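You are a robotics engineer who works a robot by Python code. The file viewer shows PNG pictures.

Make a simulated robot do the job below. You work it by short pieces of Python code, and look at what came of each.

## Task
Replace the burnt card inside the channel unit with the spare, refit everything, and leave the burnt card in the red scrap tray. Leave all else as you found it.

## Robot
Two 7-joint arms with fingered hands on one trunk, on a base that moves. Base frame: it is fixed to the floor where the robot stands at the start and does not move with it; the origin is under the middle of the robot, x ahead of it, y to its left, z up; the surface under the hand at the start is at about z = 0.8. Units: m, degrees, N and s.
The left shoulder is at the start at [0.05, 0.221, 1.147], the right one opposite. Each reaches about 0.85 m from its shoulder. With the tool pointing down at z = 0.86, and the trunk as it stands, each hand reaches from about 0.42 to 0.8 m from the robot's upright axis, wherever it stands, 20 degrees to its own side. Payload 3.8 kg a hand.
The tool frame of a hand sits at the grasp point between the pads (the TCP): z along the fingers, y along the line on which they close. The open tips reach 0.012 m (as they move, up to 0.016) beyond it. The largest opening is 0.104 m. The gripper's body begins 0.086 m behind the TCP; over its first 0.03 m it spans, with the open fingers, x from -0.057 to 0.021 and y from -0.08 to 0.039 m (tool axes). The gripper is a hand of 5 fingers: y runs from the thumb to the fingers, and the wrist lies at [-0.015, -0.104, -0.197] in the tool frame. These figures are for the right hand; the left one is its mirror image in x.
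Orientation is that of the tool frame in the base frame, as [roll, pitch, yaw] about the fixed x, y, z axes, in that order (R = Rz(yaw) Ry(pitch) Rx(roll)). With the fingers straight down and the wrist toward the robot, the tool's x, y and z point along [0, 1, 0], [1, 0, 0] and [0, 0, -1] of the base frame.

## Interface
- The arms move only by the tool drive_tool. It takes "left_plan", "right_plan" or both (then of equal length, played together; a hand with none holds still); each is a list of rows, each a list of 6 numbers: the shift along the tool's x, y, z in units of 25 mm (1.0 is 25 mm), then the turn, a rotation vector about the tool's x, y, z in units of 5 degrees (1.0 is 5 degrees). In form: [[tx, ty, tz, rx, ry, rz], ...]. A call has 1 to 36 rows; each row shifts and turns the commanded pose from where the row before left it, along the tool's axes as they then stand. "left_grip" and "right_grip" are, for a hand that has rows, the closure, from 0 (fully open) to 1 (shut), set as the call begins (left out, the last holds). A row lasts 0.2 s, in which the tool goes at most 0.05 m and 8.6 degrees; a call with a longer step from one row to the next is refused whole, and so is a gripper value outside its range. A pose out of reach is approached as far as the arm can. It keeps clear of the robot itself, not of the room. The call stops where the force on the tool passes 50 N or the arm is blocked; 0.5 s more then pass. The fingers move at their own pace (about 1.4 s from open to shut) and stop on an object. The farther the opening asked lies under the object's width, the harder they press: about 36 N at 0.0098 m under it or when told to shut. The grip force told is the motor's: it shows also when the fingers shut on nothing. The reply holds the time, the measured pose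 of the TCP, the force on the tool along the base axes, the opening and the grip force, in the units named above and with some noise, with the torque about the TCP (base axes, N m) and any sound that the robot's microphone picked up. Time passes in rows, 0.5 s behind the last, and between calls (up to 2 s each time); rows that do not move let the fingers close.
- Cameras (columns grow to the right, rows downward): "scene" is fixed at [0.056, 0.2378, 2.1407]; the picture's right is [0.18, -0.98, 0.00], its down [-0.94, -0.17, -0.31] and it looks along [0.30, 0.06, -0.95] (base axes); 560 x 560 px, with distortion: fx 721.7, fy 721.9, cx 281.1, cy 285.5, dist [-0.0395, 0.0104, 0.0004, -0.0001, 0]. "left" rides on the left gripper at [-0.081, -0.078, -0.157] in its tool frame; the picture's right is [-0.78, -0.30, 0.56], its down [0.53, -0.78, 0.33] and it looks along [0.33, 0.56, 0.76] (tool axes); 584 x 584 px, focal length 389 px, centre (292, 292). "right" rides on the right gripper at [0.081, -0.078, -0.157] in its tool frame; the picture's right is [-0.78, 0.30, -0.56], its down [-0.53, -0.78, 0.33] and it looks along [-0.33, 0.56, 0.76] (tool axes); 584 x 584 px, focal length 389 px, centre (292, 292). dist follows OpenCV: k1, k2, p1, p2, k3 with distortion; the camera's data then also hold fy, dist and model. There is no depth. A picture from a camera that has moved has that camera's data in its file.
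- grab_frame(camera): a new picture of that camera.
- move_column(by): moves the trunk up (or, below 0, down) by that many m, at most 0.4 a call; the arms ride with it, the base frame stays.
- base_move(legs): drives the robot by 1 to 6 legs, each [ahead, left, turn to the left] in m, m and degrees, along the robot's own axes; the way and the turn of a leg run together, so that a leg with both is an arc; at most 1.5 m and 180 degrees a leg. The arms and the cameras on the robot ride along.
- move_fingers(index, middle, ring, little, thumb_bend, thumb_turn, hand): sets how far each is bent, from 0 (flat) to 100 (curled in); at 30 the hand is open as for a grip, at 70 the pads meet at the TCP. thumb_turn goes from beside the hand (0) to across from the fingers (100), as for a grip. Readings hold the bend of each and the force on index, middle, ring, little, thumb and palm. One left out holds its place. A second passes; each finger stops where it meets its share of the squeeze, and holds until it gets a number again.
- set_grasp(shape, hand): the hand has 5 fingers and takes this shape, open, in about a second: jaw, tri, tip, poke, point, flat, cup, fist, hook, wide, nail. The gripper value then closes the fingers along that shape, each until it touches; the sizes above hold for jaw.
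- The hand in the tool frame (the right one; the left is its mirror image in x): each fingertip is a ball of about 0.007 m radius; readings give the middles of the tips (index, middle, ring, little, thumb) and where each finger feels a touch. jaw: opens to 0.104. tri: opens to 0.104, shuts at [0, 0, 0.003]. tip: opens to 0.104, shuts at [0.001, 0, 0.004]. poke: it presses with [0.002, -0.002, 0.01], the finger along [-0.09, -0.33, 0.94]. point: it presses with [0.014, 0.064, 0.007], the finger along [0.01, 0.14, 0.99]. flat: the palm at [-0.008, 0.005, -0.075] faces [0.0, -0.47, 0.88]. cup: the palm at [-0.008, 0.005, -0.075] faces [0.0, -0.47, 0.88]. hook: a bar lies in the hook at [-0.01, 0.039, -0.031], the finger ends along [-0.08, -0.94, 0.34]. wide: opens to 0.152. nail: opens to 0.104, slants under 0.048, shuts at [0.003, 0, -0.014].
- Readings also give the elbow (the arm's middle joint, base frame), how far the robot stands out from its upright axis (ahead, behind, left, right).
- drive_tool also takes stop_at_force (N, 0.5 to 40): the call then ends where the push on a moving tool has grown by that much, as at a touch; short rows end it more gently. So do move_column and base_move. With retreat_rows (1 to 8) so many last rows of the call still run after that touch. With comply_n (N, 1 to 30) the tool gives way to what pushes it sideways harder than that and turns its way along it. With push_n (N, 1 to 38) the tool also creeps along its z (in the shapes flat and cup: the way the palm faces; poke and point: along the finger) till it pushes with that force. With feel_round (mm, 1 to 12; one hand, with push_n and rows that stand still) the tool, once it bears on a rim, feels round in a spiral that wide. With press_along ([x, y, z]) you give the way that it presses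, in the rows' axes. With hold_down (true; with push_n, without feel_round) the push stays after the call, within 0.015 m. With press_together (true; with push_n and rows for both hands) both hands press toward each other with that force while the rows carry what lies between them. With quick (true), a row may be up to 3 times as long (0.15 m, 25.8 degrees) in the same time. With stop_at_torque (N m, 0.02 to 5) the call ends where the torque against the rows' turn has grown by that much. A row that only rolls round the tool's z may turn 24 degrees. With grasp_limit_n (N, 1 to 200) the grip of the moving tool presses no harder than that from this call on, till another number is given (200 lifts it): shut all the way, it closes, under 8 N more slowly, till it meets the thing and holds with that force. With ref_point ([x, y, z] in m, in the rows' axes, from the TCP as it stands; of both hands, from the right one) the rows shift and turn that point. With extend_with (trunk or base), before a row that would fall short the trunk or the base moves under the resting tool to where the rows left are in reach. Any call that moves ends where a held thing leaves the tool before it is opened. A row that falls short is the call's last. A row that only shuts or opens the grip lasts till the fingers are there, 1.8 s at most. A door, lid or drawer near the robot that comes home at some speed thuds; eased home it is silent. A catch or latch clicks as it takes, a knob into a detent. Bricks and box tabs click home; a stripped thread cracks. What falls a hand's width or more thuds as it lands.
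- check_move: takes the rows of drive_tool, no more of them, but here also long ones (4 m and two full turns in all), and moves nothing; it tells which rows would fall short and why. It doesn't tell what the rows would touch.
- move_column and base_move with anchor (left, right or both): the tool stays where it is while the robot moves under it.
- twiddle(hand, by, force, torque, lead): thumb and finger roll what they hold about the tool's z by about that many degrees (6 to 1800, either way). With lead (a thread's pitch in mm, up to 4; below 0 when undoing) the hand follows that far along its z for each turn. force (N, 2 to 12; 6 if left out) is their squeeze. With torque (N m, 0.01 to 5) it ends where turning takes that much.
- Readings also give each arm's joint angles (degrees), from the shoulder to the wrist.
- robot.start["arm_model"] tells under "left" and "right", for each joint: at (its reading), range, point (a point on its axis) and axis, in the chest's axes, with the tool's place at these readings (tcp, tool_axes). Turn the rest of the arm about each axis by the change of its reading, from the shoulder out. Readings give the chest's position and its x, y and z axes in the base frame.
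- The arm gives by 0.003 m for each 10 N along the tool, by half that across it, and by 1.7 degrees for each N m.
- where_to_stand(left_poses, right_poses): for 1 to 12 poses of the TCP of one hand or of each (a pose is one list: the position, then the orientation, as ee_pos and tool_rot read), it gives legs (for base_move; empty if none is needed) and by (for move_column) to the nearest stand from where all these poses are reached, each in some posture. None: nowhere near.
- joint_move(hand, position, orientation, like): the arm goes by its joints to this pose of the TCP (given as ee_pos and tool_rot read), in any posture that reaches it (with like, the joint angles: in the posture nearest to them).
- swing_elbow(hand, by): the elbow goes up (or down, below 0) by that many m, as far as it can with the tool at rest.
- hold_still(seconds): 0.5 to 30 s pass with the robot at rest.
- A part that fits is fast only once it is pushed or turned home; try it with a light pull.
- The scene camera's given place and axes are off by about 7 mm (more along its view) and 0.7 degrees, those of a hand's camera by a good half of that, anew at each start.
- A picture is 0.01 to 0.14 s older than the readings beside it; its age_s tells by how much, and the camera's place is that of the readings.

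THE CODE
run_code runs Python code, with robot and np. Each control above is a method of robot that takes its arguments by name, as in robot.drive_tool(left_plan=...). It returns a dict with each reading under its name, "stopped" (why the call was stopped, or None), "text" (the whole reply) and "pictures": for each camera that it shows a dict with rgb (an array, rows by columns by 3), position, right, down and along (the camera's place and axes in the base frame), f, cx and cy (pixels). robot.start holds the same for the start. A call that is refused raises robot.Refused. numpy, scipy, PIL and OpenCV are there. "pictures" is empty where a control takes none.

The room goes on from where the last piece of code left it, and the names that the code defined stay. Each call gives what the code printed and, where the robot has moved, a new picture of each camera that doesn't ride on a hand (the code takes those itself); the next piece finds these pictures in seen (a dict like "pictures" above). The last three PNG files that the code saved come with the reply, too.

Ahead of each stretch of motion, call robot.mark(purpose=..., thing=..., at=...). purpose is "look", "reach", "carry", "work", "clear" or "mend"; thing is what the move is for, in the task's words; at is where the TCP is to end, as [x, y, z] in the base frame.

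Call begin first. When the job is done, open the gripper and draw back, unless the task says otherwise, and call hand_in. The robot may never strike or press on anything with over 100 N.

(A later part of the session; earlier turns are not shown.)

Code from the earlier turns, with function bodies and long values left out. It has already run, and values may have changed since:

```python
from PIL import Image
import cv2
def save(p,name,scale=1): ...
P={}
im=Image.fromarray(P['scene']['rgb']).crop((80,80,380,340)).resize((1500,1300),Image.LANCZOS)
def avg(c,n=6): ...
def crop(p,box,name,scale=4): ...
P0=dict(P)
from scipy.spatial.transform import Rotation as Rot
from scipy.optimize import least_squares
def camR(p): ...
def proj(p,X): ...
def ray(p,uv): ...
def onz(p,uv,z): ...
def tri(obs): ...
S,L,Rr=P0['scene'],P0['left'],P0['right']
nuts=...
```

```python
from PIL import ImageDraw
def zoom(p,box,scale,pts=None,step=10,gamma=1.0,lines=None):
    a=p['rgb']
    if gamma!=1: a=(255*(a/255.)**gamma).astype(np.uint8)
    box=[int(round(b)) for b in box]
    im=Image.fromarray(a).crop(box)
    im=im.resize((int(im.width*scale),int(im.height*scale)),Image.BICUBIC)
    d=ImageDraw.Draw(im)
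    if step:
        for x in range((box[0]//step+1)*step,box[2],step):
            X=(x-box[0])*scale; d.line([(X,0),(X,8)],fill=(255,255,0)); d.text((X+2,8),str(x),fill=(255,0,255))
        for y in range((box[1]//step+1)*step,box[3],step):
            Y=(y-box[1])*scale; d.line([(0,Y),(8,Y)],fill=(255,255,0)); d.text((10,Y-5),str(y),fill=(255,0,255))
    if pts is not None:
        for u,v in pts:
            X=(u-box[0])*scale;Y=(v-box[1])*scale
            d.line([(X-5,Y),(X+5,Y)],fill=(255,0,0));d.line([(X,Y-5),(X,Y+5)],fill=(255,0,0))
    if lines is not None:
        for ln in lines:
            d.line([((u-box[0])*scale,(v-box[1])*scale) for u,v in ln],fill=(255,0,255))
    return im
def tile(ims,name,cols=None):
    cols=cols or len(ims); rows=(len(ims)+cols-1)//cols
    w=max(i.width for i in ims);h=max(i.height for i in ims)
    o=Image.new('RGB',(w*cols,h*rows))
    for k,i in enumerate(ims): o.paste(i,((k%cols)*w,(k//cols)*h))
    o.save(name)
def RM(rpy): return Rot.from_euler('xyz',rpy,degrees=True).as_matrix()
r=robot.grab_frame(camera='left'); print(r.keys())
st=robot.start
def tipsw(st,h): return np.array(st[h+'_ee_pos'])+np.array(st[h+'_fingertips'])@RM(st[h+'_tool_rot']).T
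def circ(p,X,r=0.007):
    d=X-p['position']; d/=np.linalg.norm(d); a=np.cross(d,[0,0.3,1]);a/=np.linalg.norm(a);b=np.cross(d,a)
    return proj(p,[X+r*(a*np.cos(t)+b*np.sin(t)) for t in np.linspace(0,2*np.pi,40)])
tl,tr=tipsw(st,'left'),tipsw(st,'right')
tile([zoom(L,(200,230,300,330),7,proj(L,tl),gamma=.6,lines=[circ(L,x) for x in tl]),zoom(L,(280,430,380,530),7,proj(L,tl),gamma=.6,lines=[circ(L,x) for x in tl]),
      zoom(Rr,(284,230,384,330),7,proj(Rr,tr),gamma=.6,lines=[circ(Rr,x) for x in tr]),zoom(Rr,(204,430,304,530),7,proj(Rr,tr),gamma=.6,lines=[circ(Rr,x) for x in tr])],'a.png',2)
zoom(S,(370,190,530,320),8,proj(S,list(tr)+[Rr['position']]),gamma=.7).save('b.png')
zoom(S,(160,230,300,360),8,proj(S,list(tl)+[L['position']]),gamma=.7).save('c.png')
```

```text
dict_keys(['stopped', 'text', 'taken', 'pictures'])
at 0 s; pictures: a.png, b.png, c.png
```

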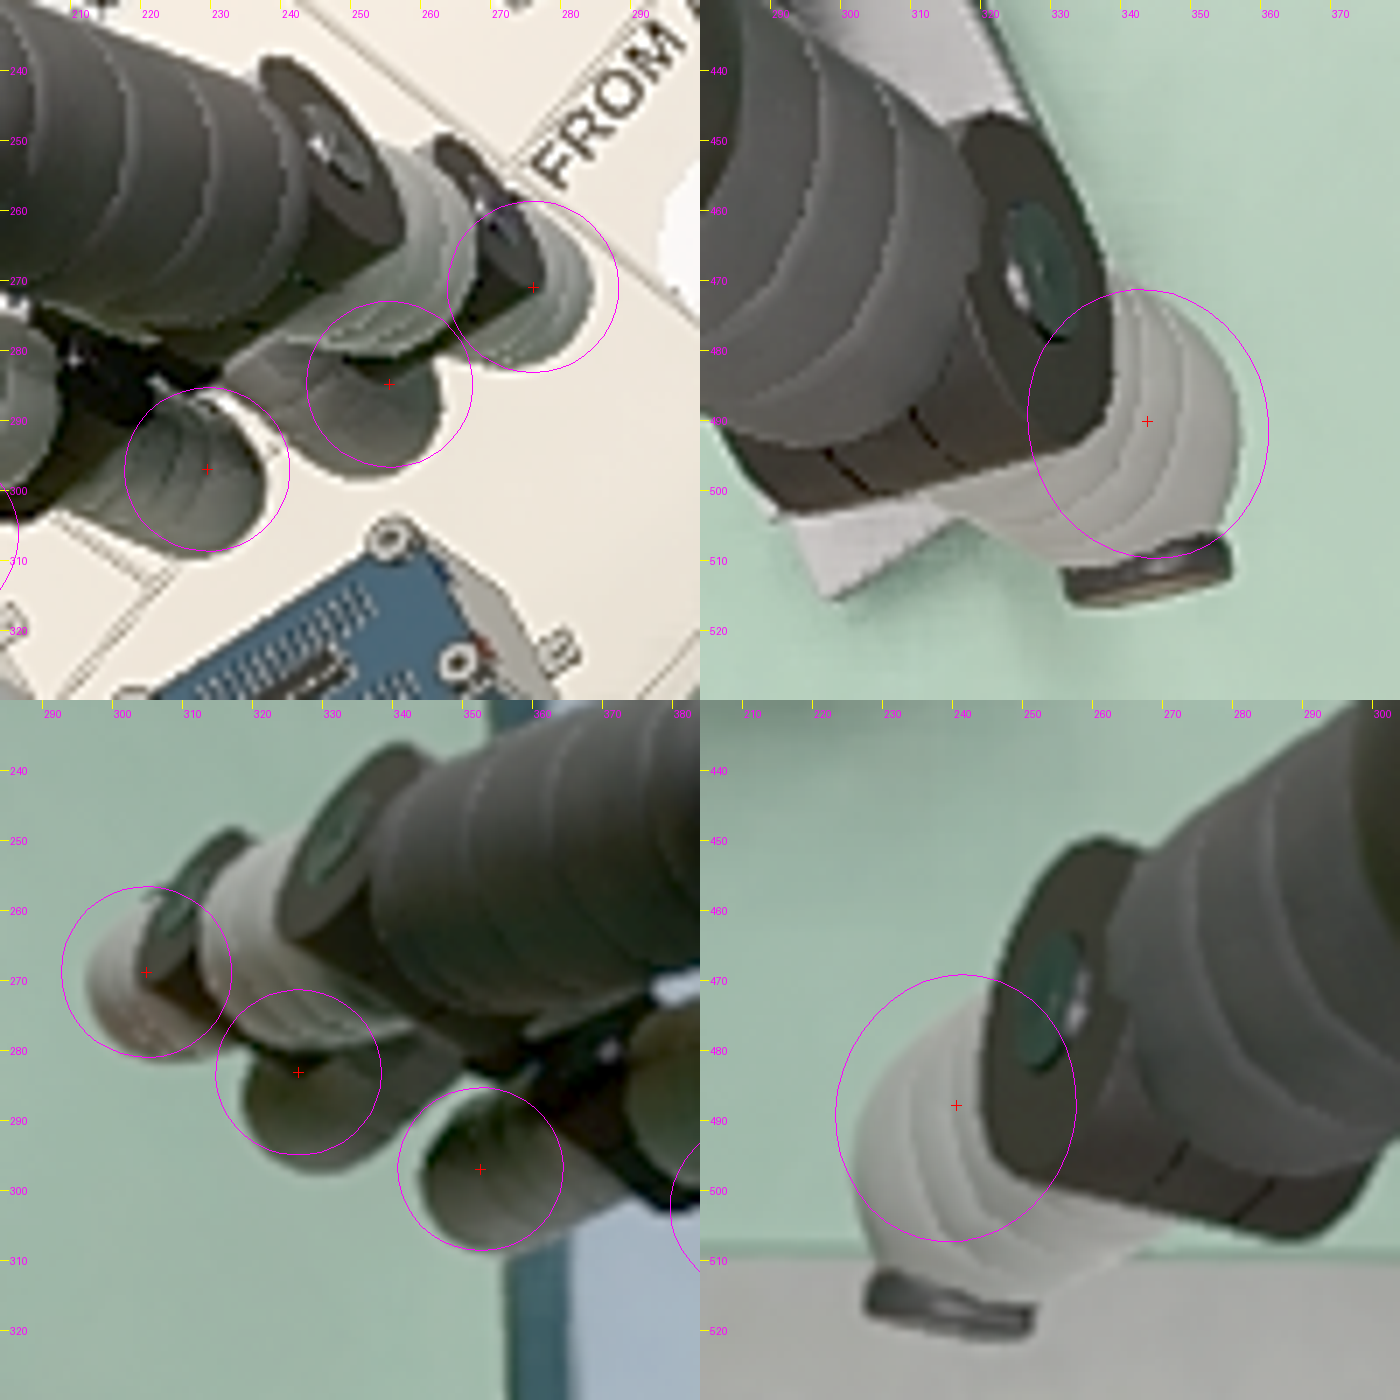

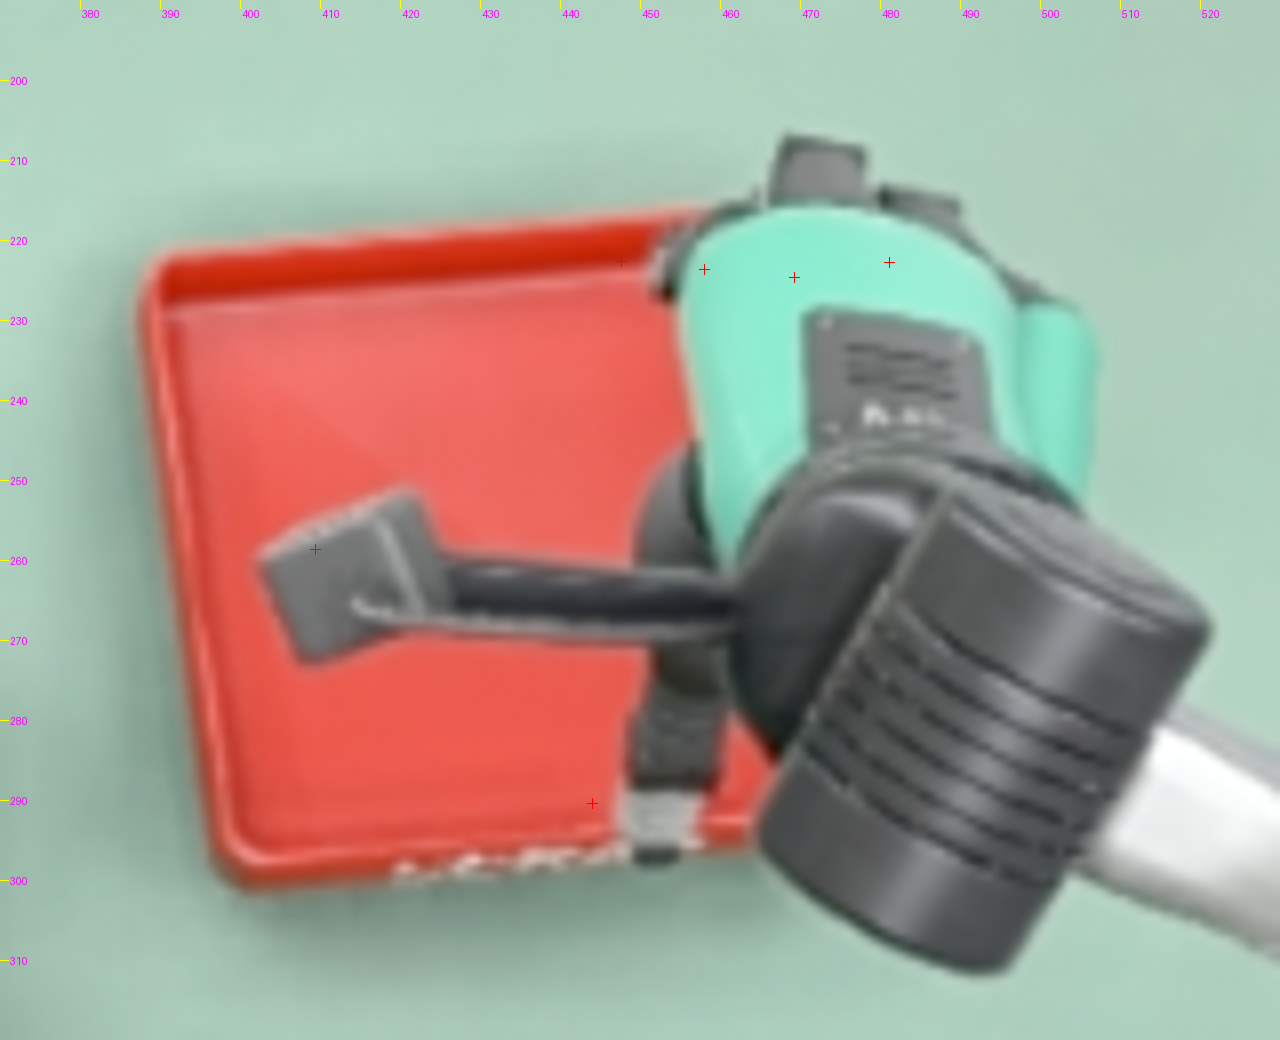

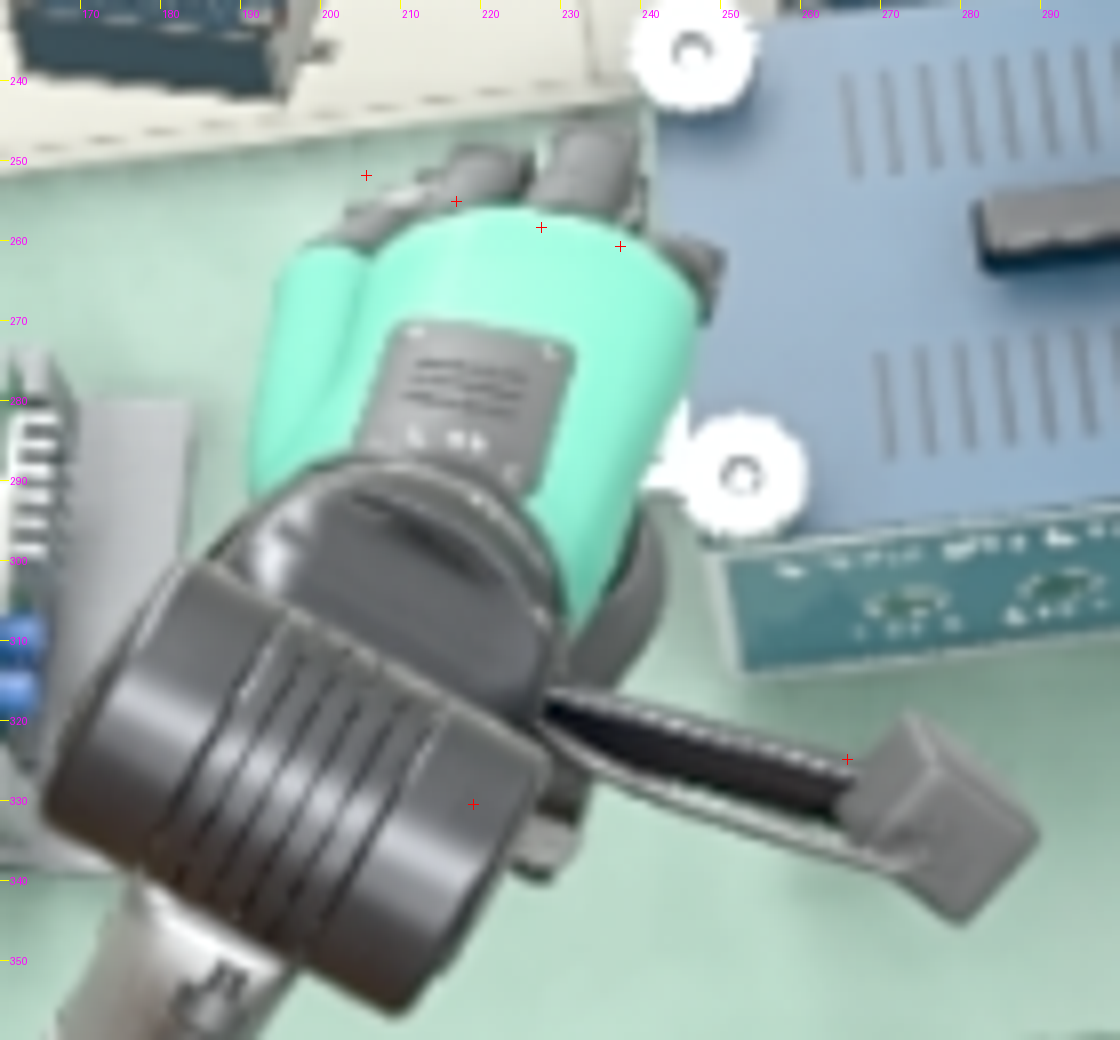

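```python
def cz(box,s): return lambda x,y:(box[0]+x/s,box[1]+y/s)
sa=cz((225,195),8); lc=cz((280,90),4); h2=cz((0,0),2); s25=cz((0,0),2.5)
V={'S0':('scene',S),'L0':('left',L),'R0':('right',Rr)}
OBS=[] # view, point, uv, sigma
GRP={} # point -> height group
def ob(v,n,uv,s=0.6,g=None):
    OBS.append((v,n,np.array(uv,float),s))
    if g: GRP[n]=g
for n,a,b,g in [('sb1f',(325,355),(233,616),'lid'),('sb1n',(338,457),(295,669),'lid'),('sb13f',(793,297),(532,276),'lid'),('sb13n',(806,402),(609,316),'lid'),
  ('sf1f',(360,633),(409,768),'lid'),('sf1n',(371,742),(487,837),'lid'),('sf13f',(837,575),(755,393),'lid'),('sf13n',(851,685),(856,445),'lid'),
  ('nBL',(173,331),(107,686),'nut'),('nBR',(939,243),(601,119),'nut'),('nFL',(223,756),(367,946),'nut'),('nFR',(1006,662),(993,279),'nut'),
  ('bFL',(218,965),(557,1122),'table'),('bFR',(1017,872),(1110,570),'table'),('tFL',(186,828),(402,1033),'top'),('tFR',(1052,735),(1093,318),'top'),
  ('led1',(385,886),(622,957),'led'),('led2',(540,866),(731,846),'led'),('led3',(692,847),(842,732),'led'),('led4',(846,827),(957,613),'led')]:
    ob('S0',n,sa(*a),0.6,g); ob('L0',n,lc(*b),0.6)
ob('R0','nBR',(7.3,174.5),0.7)
ob('R0','pc2',h2(82,253),.8);ob('L0','pc2',lc(419,133),.8);ob('S0','pc2',s25(833,484),1)
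ob('R0','pc1',h2(135,35),.8);ob('L0','pc1',(170+1124/7,443/7),.8);ob('S0','pc1',s25(830,383),1)
ob('R0','tabBR',h2(703,327),1,'table');ob('S0','tabBR',s25(1282,179),1)
ob('S0','hold',(184.2,280),.8);ob('L0','hold',h2(604,784),.8)
ob('R0','trBL',h2(275,497),1.2,'tray');ob('S0','trBL',(389.3,223.3),1.2);ob('L0','trBL',(583,-3),30)
ob('R0','trFL',h2(187,792),1.2,'tray');ob('S0','trFL',(399,297),1.2);ob('L0','trFL',h2(1002,190),1.2)
FIX=[('S0',tr[4],(452.2,293),1.2),('S0',tl[4],(227.5,334.5),1.2)]
for v,t,uv in [('L0',tl,[(274.5,271),(253.5,285.5),(228,297.5),None,(342,490.5)]),('R0',tr,[(306.5,269.5),(328.5,285),(354,297.3),None,(241.5,493.5)])]:
    for X,u in zip(t,uv):
        if u: FIX.append((v,X,u,2.0))
CAL={c:np.zeros(6) for c in ['scene','left','right']}
def fixc(p,c,cal=None):
    k=(cal or CAL)[c]; R=camR(p); R2=R@Rot.from_rotvec(k[3:]).as_matrix()
    q=dict(p); q['position']=p['position']+R@k[:3]; q['right'],q['down'],q['along']=R2.T; return q
PT={}
def BA(verbose=True):
    names=sorted({o[1] for o in OBS}); gs=sorted(set(GRP.values()))
    x0=[np.concatenate([CAL[c] for c in ['scene','left','right']])]
    for n in names:
        if n not in PT:
            o=[o for o in OBS if o[1]==n]; PT[n]=onz(fixc(V[o[0][0]][1],V[o[0][0]][0]),o[0][2],0.88)
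        x0.append(PT[n])
    x0=np.concatenate(x0); idx={n:i for i,n in enumerate(names)}
    byv={v:[o for o in OBS if o[0]==v] for v in V}
    def res(x,det=False):
        cal={c:x[6*i:6*i+6] for i,c in enumerate(['scene','left','right'])}; X=x[18:].reshape(-1,3); out=[];dd=[]
        cams={v:fixc(V[v][1],V[v][0],cal) for v in V}
        for v,os in byv.items():
            if not os: continue
            e=proj(cams[v],X[[idx[o[1]] for o in os]])-np.array([o[2] for o in os])
            out.append((e/np.array([o[3] for o in os])[:,None]).ravel()); dd+=[(v,o[1],ee) for o,ee in zip(os,e)]
        for v,Xf,uv,s in FIX:
            e=proj(cams[v],Xf)[0]-uv; out.append(e/s); dd.append((v,'fix',e))
        for g in gs:
            z=X[[idx[n] for n in names if GRP.get(n)==g],2]; out.append((z-z.mean())/0.0002)
        out.append(cal['scene']/np.array([.005,.005,.008,.009,.009,.009]))
        for c in ['left','right']: out.append(cal[c]/np.array([.0025,.0025,.003,.005,.005,.005]))
        return dd if det else np.concatenate(out)
    s=least_squares(res,x0,x_scale=0.01,loss='soft_l1',f_scale=2)
    for i,c in enumerate(['scene','left','right']): CAL[c]=s.x[6*i:6*i+6]
    cov=np.linalg.inv(s.jac.T@s.jac); sd=np.sqrt(np.diag(cov))
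    for n in names: PT[n]=s.x[18+3*idx[n]:21+3*idx[n]]
    if verbose:
        for i,c in enumerate(CAL): print(c,CAL[c][:3]*1000,np.degrees(CAL[c][3:]),'sd',sd[6*i:6*i+3]*1000)
        for n in names: print(n,PT[n],(sd[18+3*idx[n]:21+3*idx[n]]*1000).round(1))
        print([(v,n,e.round(1)) for v,n,e in res(s.x,True) if np.abs(e).max()>1.2])
BA()
```

```text
scene [-1.4639 -3.3993 -2.2108] [ 0.0573 -0.4963  0.3757] sd [4.2011 4.2102 4.9411]
left [-0.2722  0.2452 -2.483 ] [0.2121 0.4638 0.2147] sd [1.0501 1.0575 1.5127]
right [-0.8709 -0.6931  2.0818] [0.1784 0.0464 0.4277] sd [0.9339 1.0474 1.3423]
bFL [0.4119 0.3752 0.804 ] [1.9 1.8 5.4]
bFR [0.468  0.1881 0.804 ] [2.4 1.6 5.4]
hold [0.4592 0.5197 0.8009] [3.1 3.5 7.5]
led1 [0.4231 0.3336 0.858 ] [2.1 1.4 5.4]
led2 [0.4336 0.2991 0.858 ] [2.2 1.2 5.4]
led3 [0.4441 0.265  0.858 ] [2.3 1.2 5.4]
led4 [0.4548 0.2305 0.858 ] [2.4 1.3 5.4]
nBL [0.5196 0.398  0.936 ] [1.8 1.5 2.5]
nBR [0.571  0.2321 0.936 ] [1.7 1.  2.5]
nFL [0.4233 0.369  0.936 ] [1.3 1.2 2.5]
nFR [0.4745 0.2022 0.936 ] [1.5 1.  2.5]
pc1 [0.6941 0.2716 0.9694] [2.9 1.3 2.6]
pc2 [0.6504 0.2584 0.8943] [2.7 1.3 3.3]
sb13f [0.558  0.2625 0.9209] [2.2 1.1 2.9]
sb13n [0.5339 0.2553 0.9209] [2.  1.  2.9]
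sb1f [0.5261 0.3651 0.9209] [2.1 1.3 2.9]
sb1n [0.5021 0.3577 0.9209] [1.9 1.3 2.9]
sf13f [0.4937 0.243  0.9209] [1.8 1.  2.9]
sf13n [0.4691 0.2356 0.9209] [1.6 1.  2.9]
sf1f [0.462  0.3457 0.9209] [1.6 1.2 2.9]
sf1n [0.4375 0.3386 0.9209] [1.5 1.1 2.9]
tFL [0.4109 0.3754 0.9168] [1.7 1.5 3.8]
tFR [0.4665 0.1892 0.9168] [2.1 1.3 3.8]
tabBR [ 1.0478 -0.0768  0.804 ] [6.8 3.4 5.4]
trBL [0.5914 0.1399 0.9102] [2.8 1.3 4.1]
trFL [0.4779 0.1103 0.9102] [4.4 2.5 4.1]
[('S0', 'trBL', array([3.3, 5.4])), ('S0', 'trFL', array([ 1.7, -7.7])), ('L0', 'trBL', array([-67.8,  61.9])), ('L0', 'trFL', array([148.1,   2.1])), ('R0', 'trBL', array([-0.2, -1.5])), ('R0', 'trFL', array([-0.8, -9.1])), ('L0', 'fix', array([-0.9,  1.3])), ('L0', 'fix', array([-0.6, -2.6])), ('R0', 'fix', array([-0.4,  1.5])), ('R0', 'fix', array([0.3, 1.7])), ('R0', 'fix', array([1.7, 0.7]))]
at 0 s; pictures: none, as the robot has not moved
```

```python
OBS[:]=[o for o in OBS if not (o[0]=='L0' and o[1] in('trBL','trFL'))]
ob('L0','trBL',h2(1004,188),1.5)
BA()
Sc=fixc(S,'scene');Lc=fixc(L,'left');Rc=fixc(Rr,'right')
zt=0.803
for n,uv in dict(tabF1=(0,990),tabF2=(700,905),tabF3=(1380,822),postL=(325,637),postR=(597,607),tabB1=(0,322),holdFL=(358,845),holdBL=(375,698),holdBR=(461,700)).items(): print(n,onz(Sc,s25(*uv),zt))
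for n,uv in dict(tabFR=(721,1017),tabF=(0,1015),postR=(58,435),postfoot=(168,180),bolt=(33,614)).items(): print(n,onz(Rc,h2(*uv),zt))
for n,uv in dict(BL=(275,497),BR=(528,583),FR=(495,843),FL=(183,792)).items(): print('tray',n,onz(Rc,h2(*uv),0.83))
# top-down ortho picture of table plane
def ortho(p,z,xr,yr,res=0.001,o=None,ang=0):
    xs=np.arange(xr[1],xr[0],-res);ys=np.arange(yr[1],yr[0],-res)
    X,Y=np.meshgrid(xs,ys,indexing='ij')
    if o is not None:
        c,s=np.cos(np.radians(ang)),np.sin(np.radians(ang)); X,Y=o[0]+c*X-s*Y,o[1]+s*X+c*Y
    uv=proj(p,np.stack([X.ravel(),Y.ravel(),np.full(X.size,z)],1)).reshape(X.shape+(2,)).astype(np.float32)-0.5
    return Image.fromarray(cv2.remap(p['rgb'],uv[...,0],uv[...,1],cv2.INTER_CUBIC))
def grid(im,xr,yr,res,step,lab=True,col=(255,255,0)):
    d=ImageDraw.Draw(im)
    for x in np.arange(np.ceil(xr[0]/step)*step,xr[1],step):
        for y in np.arange(np.ceil(yr[0]/step)*step,yr[1],step):
            u,v=(yr[1]-y)/res+.5,(xr[1]-x)/res+.5
            d.line([(u-2,v),(u+2,v)],fill=col);d.line([(u,v-2),(u,v+2)],fill=col)
    for x in np.arange(np.ceil(xr[0]/step)*step,xr[1],step): d.text((2,(xr[1]-x)/res-5),'%.3f'%x,fill=(255,0,255))
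    for y in np.arange(np.ceil(yr[0]/step)*step,yr[1],step): d.text(((yr[1]-y)/res-12,2),'%.3f'%y,fill=(255,0,255))
    return im
grid(ortho(Sc,zt,(0.1,1.1),(-0.35,0.9),0.001),(0.1,1.1),(-0.35,0.9),0.001,0.05).save('a.png')
```

```text
scene [-0.9004 -3.124  -1.8545] [ 0.1002 -0.5792  0.3483] sd [4.0923 4.1147 4.7561]
left [ 0.2289 -0.036  -0.5938] [0.0564 0.2952 0.1127] sd [0.9649 0.9976 1.3305]
right [-0.361  -0.5526  1.4303] [ 0.1962 -0.0536  0.3858] sd [0.9117 1.0377 1.3044]
bFL [0.4128 0.3767 0.8025] [1.8 1.7 5.2]
bFR [0.4693 0.1898 0.8025] [2.2 1.5 5.2]
hold [0.46   0.5218 0.7989] [3.1 3.5 7.4]
led1 [0.4238 0.335  0.8572] [2.  1.3 5.3]
led2 [0.4344 0.3006 0.8572] [2.1 1.1 5.3]
led3 [0.445  0.2666 0.8572] [2.2 1.1 5.3]
led4 [0.4558 0.2322 0.8572] [2.3 1.2 5.3]
nBL [0.5209 0.3998 0.9339] [1.7 1.4 2.4]
nBR [0.5722 0.2336 0.9339] [1.7 0.9 2.4]
nFL [0.4245 0.3704 0.9339] [1.2 1.2 2.4]
nFR [0.4761 0.2036 0.9339] [1.4 0.9 2.4]
pc1 [0.6964 0.2737 0.9671] [2.8 1.2 2.5]
pc2 [0.6522 0.2603 0.8916] [2.6 1.2 3.2]
sb13f [0.5592 0.2642 0.9193] [2.1 1.  2.7]
sb13n [0.5351 0.257  0.9193] [1.9 1.  2.7]
sb1f [0.5271 0.3667 0.9193] [2.  1.3 2.7]
sb1n [0.5031 0.3593 0.9193] [1.8 1.2 2.7]
sf13f [0.4949 0.2445 0.9193] [1.7 0.9 2.7]
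sf13n [0.4703 0.237  0.9193] [1.5 0.9 2.7]
sf1f [0.463  0.3471 0.9193] [1.6 1.1 2.8]
sf1n [0.4385 0.34   0.9193] [1.4 1.1 2.8]
tFL [0.4119 0.3767 0.9151] [1.6 1.4 3.7]
tFR [0.4679 0.1907 0.9151] [2.  1.3 3.7]
tabBR [ 1.0494 -0.0758  0.8025] [6.5 3.3 5.2]
trBL [0.6308 0.1423 0.8381] [3.4 1.4 5.3]
trFL [0.4854 0.1025 0.8381] [1.7 1.4 5.3]
[('S0', 'trBL', array([0.5, 1.4])), ('S0', 'trFL', array([1.5, 1.2])), ('R0', 'fix', array([-0.7,  1.4])), ('R0', 'fix', array([0. , 1.6])), ('R0', 'fix', array([ 1.2, -0.4]))]
tabF1 [0.175 0.813 0.803]
tabF2 [0.3322 0.3065 0.803 ]
tabF3 [ 0.4868 -0.1954  0.803 ]
postL [0.4926 0.6387 0.803 ]
postR [0.5552 0.4304 0.803 ]
tabB1 [0.7224 0.9829 0.803 ]
holdFL [0.332  0.5726 0.803 ]
holdBL [0.4498 0.5874 0.803 ]
holdBR [0.46   0.5203 0.803 ]
tabFR [ 0.5036 -0.2442  0.803 ]
tabF [0.39  0.115 0.803]
postR [0.615  0.2424 0.803 ]
postfoot [0.7966 0.2972 0.803 ]
bolt [0.532  0.1984 0.803 ]
tray BL [0.635  0.1427 0.83  ]
tray BR [ 0.678  -0.0057  0.83  ]
tray FR [ 0.5276 -0.0459  0.83  ]
tray FL [0.4858 0.1029 0.83  ]
at 0 s; pictures: a.png
```

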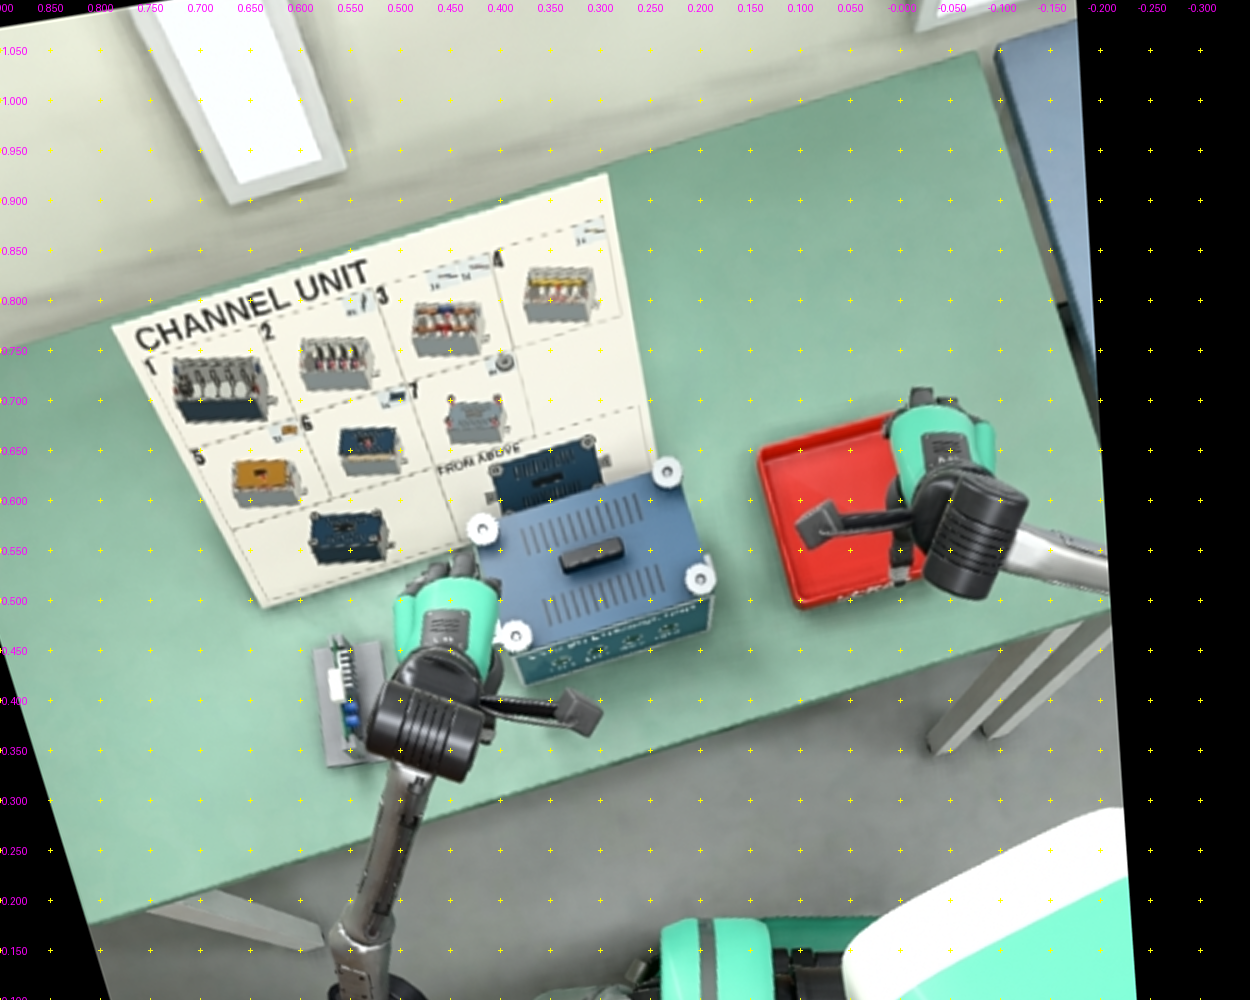

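```python
def setU():
    global UO,UA,UR
    n={k:PT['n'+k] for k in['BL','BR','FL','FR']}
    UO=np.mean(list(n.values()),0); UO[2]=0
    d=n['BL']+n['FL']-n['BR']-n['FR']; UA=np.degrees(np.arctan2(-d[0],d[1])); UR=Rot.from_euler('z',UA,degrees=True).as_matrix()
setU(); print(UO,UA)
def W(a,b,z): return UO+UR@np.array([a,b,z])
def U(X): return UR.T@(np.array(X)-UO)
def RY(dy): return RM([180,0,90+UA+dy])
for k in PT: 
    if k[0] in 'nbt': print(k,U(PT[k]))
def pose(a,b,z,dy=0): return list(W(a,b,z))+[180,0,90+UA+dy]
LP=[pose(-.05,.087,.937,-30),pose(.05,.087,.937,-30),pose(0,0,.94),pose(0,0,1.0),pose(0,.054,.88,-90),pose(0,-.054,.88,-90),pose(-.026,.263,.88,-100),pose(-.07,.43,.82),pose(.07,.44,.82),pose(-.1,.15,.815),pose(-.12,0,.815),pose(0,-.26,.88,-90)]
RP=[pose(-.05,-.087,.937,30),pose(.05,-.087,.937,30),pose(0,0,.94),pose(0,0,1.0),pose(0,.054,.88,90),pose(0,-.054,.88,90),pose(0,-.26,.88,90),pose(.17,-.27,.82),pose(-.05,-.435,.82,90),pose(-.12,-.26,.815),pose(-.1,-.15,.815)]
for h,PP in [('left',LP),('right',RP)]:
    for p in PP:
        r=robot.where_to_stand(**{h+'_poses':[p]}); print(h,U(p[:3]).round(3),round(p[5]-90-UA),r['text'][:150])
print(robot.where_to_stand(left_poses=LP,right_poses=RP)['text'])
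ps=[robot.grab_frame(camera='left')['pictures']['left'] for i in range(6)]
print(np.array([np.r_[p['position'],p['along'],p['right']] for p in ps]))
print(robot.grab_frame(camera='left')['text'])
```

```text
[0.4984 0.3018 0.    ] 17.184508908819627
bFL [-0.0597  0.0968  0.8025]
bFR [-0.0609 -0.0984  0.8025]
nBL [0.0504 0.087  0.9339]
nBR [ 0.0503 -0.087   0.9339]
nFL [-0.0504  0.0873  0.9339]
nFR [-0.0503 -0.0873  0.9339]
tFL [-0.0606  0.0971  0.9151]
tFR [-0.062  -0.0972  0.9151]
tabBR [ 0.4148 -0.5236  0.8025]
trBL [ 0.0793 -0.1915  0.8381]
trFL [-0.0713 -0.1866  0.8381]
left [-0.05   0.087  0.937] -30 legs: []
by: 0.0
left [0.05  0.087 0.937] -30 legs: []
by: 0.0
left [0.   0.   0.94] 0 legs: []
by: 0.0
left [0. 0. 1.] 0 legs: []
by: 0.0
left [-0.     0.054  0.88 ] -90 legs: []
by: 0.0
left [ 0.    -0.054  0.88 ] -90 legs: []
by: 0.0
left [-0.026  0.263  0.88 ] -100 legs: [[0.0, 0.075, 0.0]]
by: 0.0
left [-0.07  0.43  0.82] 0 legs: []
by: 0.0
left [0.07 0.44 0.82] 0 legs: [[0.075, 0.075, 0.0]]
by: 0.0
left [-0.1    0.15   0.815] 0 legs: []
by: 0.0
left [-0.12   0.     0.815] 0 legs: []
by: 0.0
left [ 0.   -0.26  0.88] -90 legs: []
by: -0.1
right [-0.05  -0.087  0.937] 30 legs: []
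by: 0.0
right [ 0.05  -0.087  0.937] 30 legs: [[0.075, 0.075, 0.0]]
by: 0.0
right [0.   0.   0.94] 0 legs: [[0.075, 0.075, 0.0]]
by: 0.0
right [0. 0. 1.] 0 legs: [[0.075, 0.075, 0.0]]
by: 0.0
right [-0.     0.054  0.88 ] 90 legs: [[0.15, 0.15, 0.0]]
by: 0.0
right [ 0.    -0.054  0.88 ] 90 legs: [[0.075, 0.075, 0.0]]
by: -0.1
right [ 0.   -0.26  0.88] 90 legs: [[0.075, 0.0, 0.0]]
by: -0.1
right [ 0.17 -0.27  0.82] 0 legs: [[0.15, 0.0, 0.0]]
by: -0.1
right [-0.05  -0.435  0.82 ] 90 legs: []
by: -0.2
right [-0.12  -0.26   0.815] 0 legs: []
by: 0.0
right [-0.1   -0.15   0.815] 0 legs: []
by: 0.0
legs: [[0.15, 0.075, 0.0], [0.0, 0.0, 15.0]]
by: 0.1
[[ 0.288   0.3006  1.2268  0.5549  0.3337 -0.762  -0.2969 -0.7763 -0.5562]
 [ 0.288   0.3006  1.2268  0.5549  0.3337 -0.762  -0.2969 -0.7763 -0.5562]
 [ 0.288   0.3006  1.2268  0.5549  0.3337 -0.762  -0.2969 -0.7763 -0.5562]
 [ 0.288   0.3006  1.2268  0.5549  0.3337 -0.762  -0.2969 -0.7763 -0.5562]
 [ 0.288   0.3006  1.2268  0.5549  0.3337 -0.762  -0.2969 -0.7763 -0.5562]
 [ 0.288   0.3006  1.2268  0.5549  0.3337 -0.762  -0.2969 -0.7763 -0.5562]]
taken
at 0 s; pictures: scene
```

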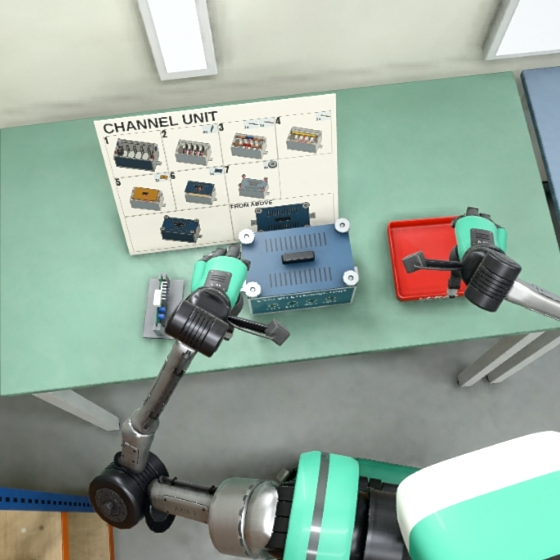

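```python
AM=robot.start['arm_model']
def fk(h,q):
    m=AM[h]; T=np.eye(4); pts=[];axs=[]
    for i in range(7):
        ax=np.array(m['axis'][i]);ax=ax/np.linalg.norm(ax);p=np.array(m['point'][i])
        pts.append(T[:3,:3]@p+T[:3,3]);axs.append(T[:3,:3]@ax)
        R=Rot.from_rotvec(ax*np.radians(q[i]-m['at'][i])).as_matrix();A=np.eye(4);A[:3,:3]=R;A[:3,3]=p-R@p;T=T@A
    return T[:3,:3]@np.array(m['tcp'])+T[:3,3], T[:3,:3]@np.array(m['tool_axes']).T, np.array(pts),np.array(axs)
def ik(h,p,R,q0):
    rg=np.array(AM[h]['range']);mid=rg.mean(1);hw=(rg[:,1]-rg[:,0])/2;q=np.array(q0,float)
    for it in range(120):
        x,Rc_,pts,axs=fk(h,q)
        e=np.r_[p-x,0.2*Rot.from_matrix(R@Rc_.T).as_rotvec()]
        J=np.r_[np.cross(axs,x-pts).T,0.2*axs.T]
        Ji=J.T@np.linalg.inv(J@J.T+1e-5*np.eye(6))
        s=(q-mid)/hw; g=-s**7*0.3*(it<105)
        dq=Ji@e+(np.eye(7)-Ji@J)@g
        dq*=min(1,0.25/np.abs(dq).max()); q=np.clip(q+np.degrees(dq),rg[:,0],rg[:,1])
    return q,np.linalg.norm(e),(hw-np.abs(q-mid)).min(),np.argmin(hw-np.abs(q-mid))+1
Q0={'left':np.array([30,45,40,100,85,-90,40.])};Q0['right']=Q0['left']*[1,1,-1,1,-1,-1,-1]
def evalst(a,b,dz,poses,verbose=False):
    pitch=8.1*(1-dz/0.231); cR=UR@Rot.from_euler('y',pitch,degrees=True).as_matrix(); cp=W(a+0.0113,b,1.152+dz); out=[]
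    for h,(pa,pb,pz,dy) in poses:
        q,e,m,j=ik(h,cR.T@(W(pa,pb,pz)-cp),cR.T@RY(dy),Q0[h]); out.append(m if e<1e-3 else -e*1000)
        if verbose: print(h,(pa,pb,pz,dy),q.round(0),round(e,4),round(m),j)
    return np.array(out)
TP=[('left',p) for p in [(-.05,.087,.937,0),(.05,.087,.937,0),(-.05,.087,1.0,0),(0,0,.9,0),(0,0,1.02,0),(0,.054,.88,-90),(0,-.054,.88,-90),(0,0,1.02,-90),(-.026,.263,.88,-100),(-.026,.263,1.02,-100),(-.1,.44,.81,0),(.1,.44,.82,0),(-.08,.16,.81,0)]]+\
   [('right',p) for p in [(-.05,-.087,.937,0),(.05,-.087,.937,0),(0,0,1.02,0),(0,.054,.88,90),(0,-.054,1.02,90),(0,-.26,.85,90),(.17,-.27,.82,0),(-.1,-.15,.81,0)]]
for a in [-.56,-.51,-.46]:
  for b in [0,0.05]:
    for dz in [0,0.06,0.12]:
        print(a,b,dz,evalst(a,b,dz,TP).round(0))
```

```text
-0.56 0 0 [27. 37. 27. 34. 35. 40. 36. 35. 28. 20. 35. 55. 23. 27. 45. 40. 38. 43. 38. 17. 16.]
-0.56 0 0.06 [28. 37. 27. 33. 35. 41. 34. 38. 31. 24. 41. 47. 29. 28. 39. 43. 36. 44. 40. 11.  8.]
-0.56 0 0.12 [ 32.  40.  28.  37.  34.  43.  30.  41.  32.  27.  50.  31.  38.  23.  33.  41.  32.  46.  42. -70.   0.]
-0.56 0.05 0 [31. 36. 32. 34. 35. 41. 28. 36. 31. 23. 29. 54. 25. 24. 45. 40. 43. 40. 35.  6. 17.]
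-0.56 0.05 0.06 [ 31.  36.  31.  33.  35.  42.  26.  38.  33.  27.  35.  56.  31.  25.  39.  41.  43.  42.  37. -13.   7.]
-0.56 0.05 0.12 [ 29.  39.  31.  32.  34.  37.  22.  37.  35.  30.  43.  44.  40.  22.  33.  39.  40.  44.  38. -73.  -2.]
-0.51 0 0 [16. 35. 17. 32. 33. 42. 43. 37. 31. 22. 26. 53. 13. 16. 38. 37. 30. 37. 41. 33.  9.]
-0.51 0 0.06 [18. 35. 16. 29. 34. 43. 41. 40. 33. 26. 33. 58. 20. 18. 35. 35. 35. 37. 43. 34.  1.]
-0.51 0 0.12 [ 22.  35.  18.  31.  32.  44.  37.  42.  35.  30.  41.  55.  29.  19.  28.  36.  40.  38.  46.  32. -26.]
-0.51 0.05 0 [21. 35. 22. 32. 33. 43. 35. 39. 33. 25. 20. 51. 15. 13. 35. 31. 34. 41. 37. 23.  8.]
-0.51 0.05 0.06 [23. 34. 21. 29. 33. 44. 33. 42. 36. 29. 26. 56. 22. 15. 34. 30. 38. 42. 40. 23.  1.]
-0.51 0.05 0.12 [ 24.  34.  22.  31.  32.  44.  30.  44.  38.  32.  35.  53.  31.  17.  27.  31.  44.  44.  43.  17. -34.]
-0.46 0 0 [ 6. 27.  7. 26. 27. 41. 45. 39. 32. 23. 19. 52.  4.  6. 27. 27. 24. 31. 43. 42.  1.]
-0.46 0 0.06 [  8.  28.   6.  24.  25.  44.  46.  42.  35.  28.  26.  56.  11.   8.  28.  25.  29.  30.  46.  37. -24.]
-0.46 0 0.12 [ 13.  32.   8.  27.  26.  45.  42.  44.  38.  31.  34.  57.  21.  13.  23.  26.  35.  31.  49.  34. -53.]
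-0.46 0.05 0 [12. 31. 12. 30. 32. 44. 40. 41. 35. 27. 12. 49.  6.  3. 24. 21. 26. 35. 40. 33. -4.]
-0.46 0.05 0.06 [ 13.  31.  12.  24.  32.  45.  38.  43.  38.  31.  19.  54.  14.   5.  25.  20.  32.  36.  43.  36. -31.]
-0.46 0.05 0.12 [ 18.  29.  13.  25.  30.  46.  35.  45.  40.  34.  28.  55.  23.  10.  22.  20.  38.  38.  46.  39. -69.]
at 0 s; pictures: none, as the robot has not moved
```

```python
zoom(S,(0,380,220,560),6,gamma=.8).save('a.png')
for uv in [(0,488),(0,509),(45,492),(45,510),(88,497),(88,511),(112,512),(112,560),(62,512),(68,560),(85,520),(88,560)]:
    print(uv,[U(onz(Sc,uv,z))[:2].round(3) for z in (0,0.15,0.4,0.8,1.1)])
print(proj(Sc,[[0.056,0.2378,0]]))
```

```text
(0, 488) [array([-0.259,  0.893]), array([-0.271,  0.836]), array([-0.292,  0.74 ]), array([-0.326,  0.586]), array([-0.351,  0.471])]
(0, 509) [array([-0.317,  0.894]), array([-0.326,  0.836]), array([-0.34,  0.74]), array([-0.363,  0.586]), array([-0.38 ,  0.471])]
(45, 492) [array([-0.285,  0.763]), array([-0.296,  0.714]), array([-0.314,  0.633]), array([-0.343,  0.504]), array([-0.364,  0.407])]
(45, 510) [array([-0.335,  0.764]), array([-0.342,  0.715]), array([-0.354,  0.634]), array([-0.374,  0.505]), array([-0.388,  0.408])]
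(88, 497) [array([-0.313,  0.639]), array([-0.322,  0.599]), array([-0.337,  0.533]), array([-0.36 ,  0.427]), array([-0.378,  0.347])]
(88, 511) [array([-0.352,  0.641]), array([-0.358,  0.601]), array([-0.368,  0.534]), array([-0.385,  0.428]), array([-0.397,  0.348])]
(112, 512) [array([-0.363,  0.572]), array([-0.368,  0.537]), array([-0.377,  0.478]), array([-0.391,  0.385]), array([-0.402,  0.314])]
(112, 560) [array([-0.492,  0.579]), array([-0.488,  0.544]), array([-0.482,  0.484]), array([-0.472,  0.389]), array([-0.465,  0.318])]
(62, 512) [array([-0.346,  0.715]), array([-0.353,  0.67 ]), array([-0.364,  0.595]), array([-0.381,  0.474]), array([-0.394,  0.384])]
(68, 560) [array([-0.478,  0.703]), array([-0.475,  0.658]), array([-0.471,  0.585]), array([-0.464,  0.467]), array([-0.458,  0.378])]
(85, 520) [array([-0.376,  0.65 ]), array([-0.38,  0.61]), array([-0.388,  0.542]), array([-0.399,  0.434]), array([-0.408,  0.353])]
(88, 560) [array([-0.484,  0.646]), array([-0.481,  0.606]), array([-0.476,  0.539]), array([-0.468,  0.431]), array([-0.461,  0.351])]
[[290.0803 518.9333]]
at 0 s; pictures: a.png
```

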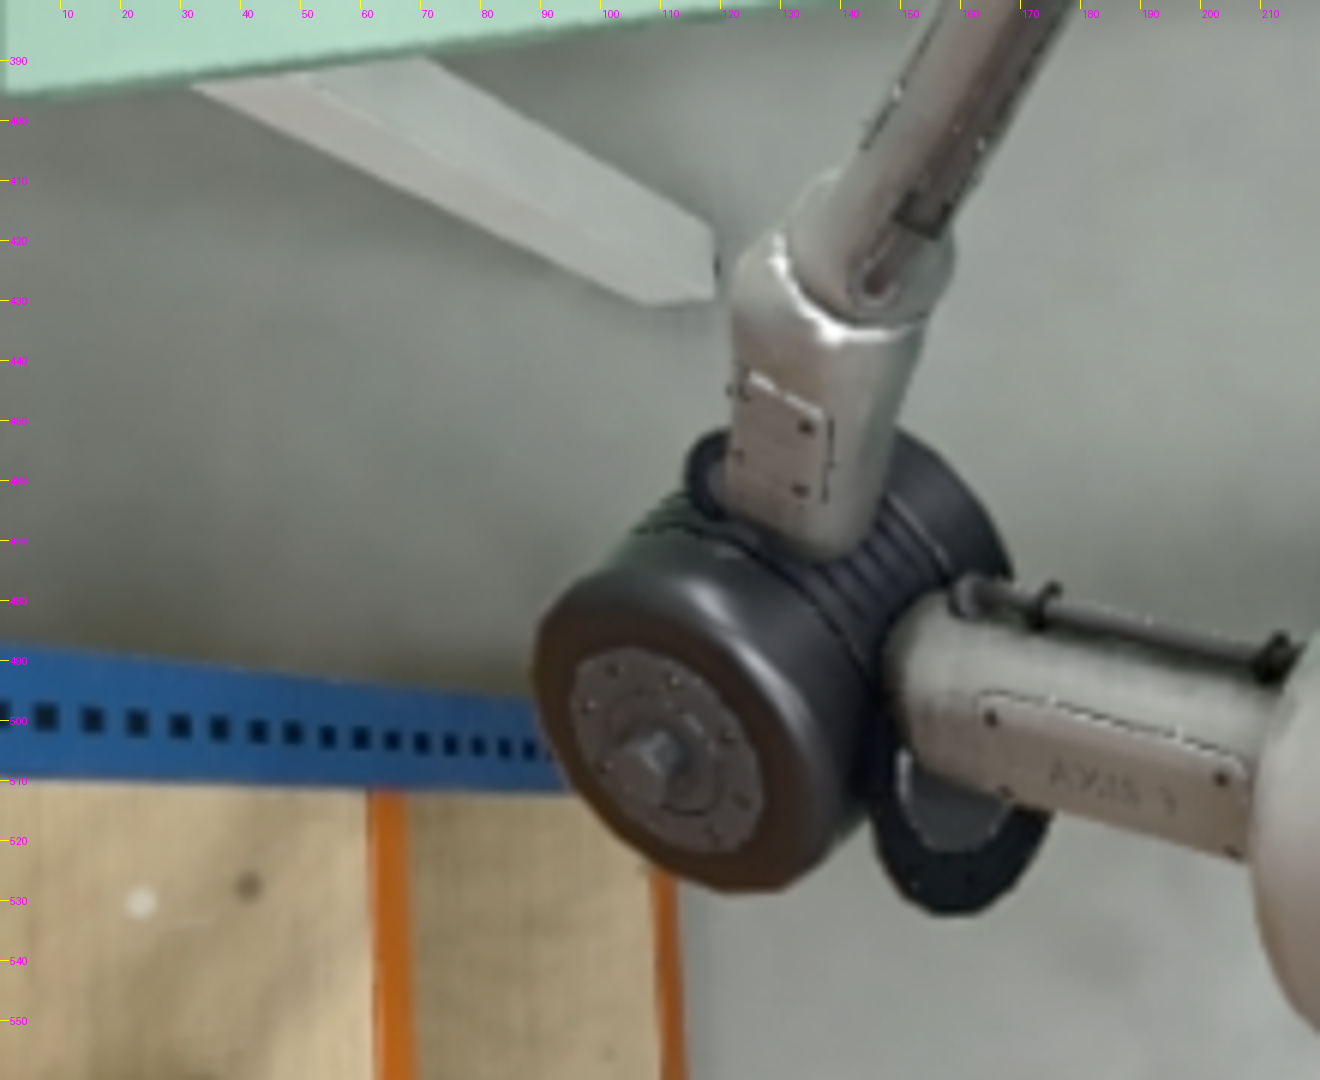

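```python
for a in [-.54,-.52,-.50]:
  for b in [-0.1]:
    for dz in [-0.04,0,0.05]:
        print(a,b,dz,evalst(a,b,dz,TP).round(0))
evalst(-.52,-.1,0,TP,True)
print(W(-.52,-.1,0))
```

```text
-0.54 -0.1 -0.04 [18. 38. 21. 33. 34. 35. 39. 30. 21. 11. 45. 43. 16. 33. 42. 29. 25. 35. 43. 38. 19.]
-0.54 -0.1 0 [18. 38. 19. 33. 34. 37. 41. 33. 23. 14. 48. 38. 19. 33. 42. 30. 24. 34. 44. 39. 20.]
-0.54 -0.1 0.05 [19. 39. 18. 34. 33. 39. 42. 35. 25. 18. 52. 26. 24. 34. 41. 29. 22. 33. 46. 39. 14.]
-0.52 -0.1 -0.04 [14. 37. 16. 28. 32. 36. 40. 31. 22. 12. 42. 51. 12. 29. 43. 30. 27. 33. 44. 42. 15.]
-0.52 -0.1 0 [14. 37. 14. 29. 30. 38. 41. 34. 24. 15. 45. 48. 15. 29. 43. 30. 27. 31. 45. 43. 18.]
-0.52 -0.1 0.05 [15. 38. 14. 31. 28. 40. 43. 36. 26. 19. 50. 40. 20. 30. 40. 30. 25. 30. 47. 42. 12.]
-0.5 -0.1 -0.04 [10. 32. 12. 24. 28. 37. 41. 32. 22. 12. 39. 51.  8. 25. 41. 31. 23. 31. 45. 44. 12.]
-0.5 -0.1 0 [ 9. 32. 10. 24. 25. 39. 42. 34. 25. 16. 42. 54. 11. 25. 43. 31. 25. 29. 46. 43. 15.]
-0.5 -0.1 0.05 [11. 33.  9. 27. 24. 40. 43. 37. 27. 19. 47. 49. 17. 26. 39. 31. 27. 26. 48. 40. 11.]
left (-0.05, 0.087, 0.937, 0) [ 71.  65. -63. 130.  50. -80.  62.] 0.0 14 4
left (0.05, 0.087, 0.937, 0) [ 74.  52. -64. 107.  50. -77.  51.] 0.0 37 4
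left (-0.05, 0.087, 1.0, 0) [ 93.  66. -75. 130.  62. -82.  63.] 0.0 14 4
left (0, 0, 0.9, 0) [ 78.  45. -76. 115.  42. -81.  69.] 0.0 29 4
left (0, 0, 1.02, 0) [109.  46. -90. 114.  65. -81.  71.] 0.0 30 4
left (0, 0.054, 0.88, -90) [ 67.  46. -57.  87.  99. -77. -58.] 0.0 38 6
left (0, -0.054, 0.88, -90) [ 69.  33. -61.  86.  92. -74. -47.] 0.0 41 6
left (0, 0, 1.02, -90) [ 89.  42. -66.  87. 109. -81. -45.] 0.0 34 6
left (-0.026, 0.263, 0.88, -100) [ 73.  63. -66.  71. 116. -91. -94.] 0.0 24 6
left (-0.026, 0.263, 1.02, -100) [ 102.   64.  -83.   71.  126. -100.  -86.] 0.0 15 6
left (-0.1, 0.44, 0.81, 0) [-11.  46.  34.  99.  60. -66. -17.] 0.0 45 4
left (0.1, 0.44, 0.82, 0) [ 51.  46. -13.  50.  55. -60. -23.] 0.0 48 4
left (-0.08, 0.16, 0.81, 0) [  2.  52.  -9. 129.  28. -72.  37.] 0.0 15 4
right (-0.05, -0.087, 0.937, 0) [ 113.   25. -106.  115. -119.   77.  -84.] 0.0 29 4
right (0.05, -0.087, 0.937, 0) [ 108.   21. -104.   93. -118.   70.  -99.] 0.0 43 3
right (0, 0, 1.02, 0) [ 119.    7. -101.   90. -106.   77.  -94.] 0.0 30 2
right (0, 0.054, 0.88, 90) [ 82.   4. -77.  63. -89.  62. 142.] 0.0 27 2
right (0, -0.054, 1.02, 90) [108.  24. -93.  79. -59.  63. 141.] 0.0 31 7
right (0, -0.26, 0.85, 90) [ 72.  49. -69.  85. -75.  70. 117.] 0.0 45 6
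right (0.17, -0.27, 0.82, 0) [  93.   31. -104.   66. -117.   45. -128.] 0.0 43 3
right (-0.1, -0.15, 0.81, 0) [  97.   36. -115.  126. -145.   76.  -75.] 0.0 18 4
[0.0312 0.0527 0.    ]
at 0 s; pictures: none, as the robot has not moved
```

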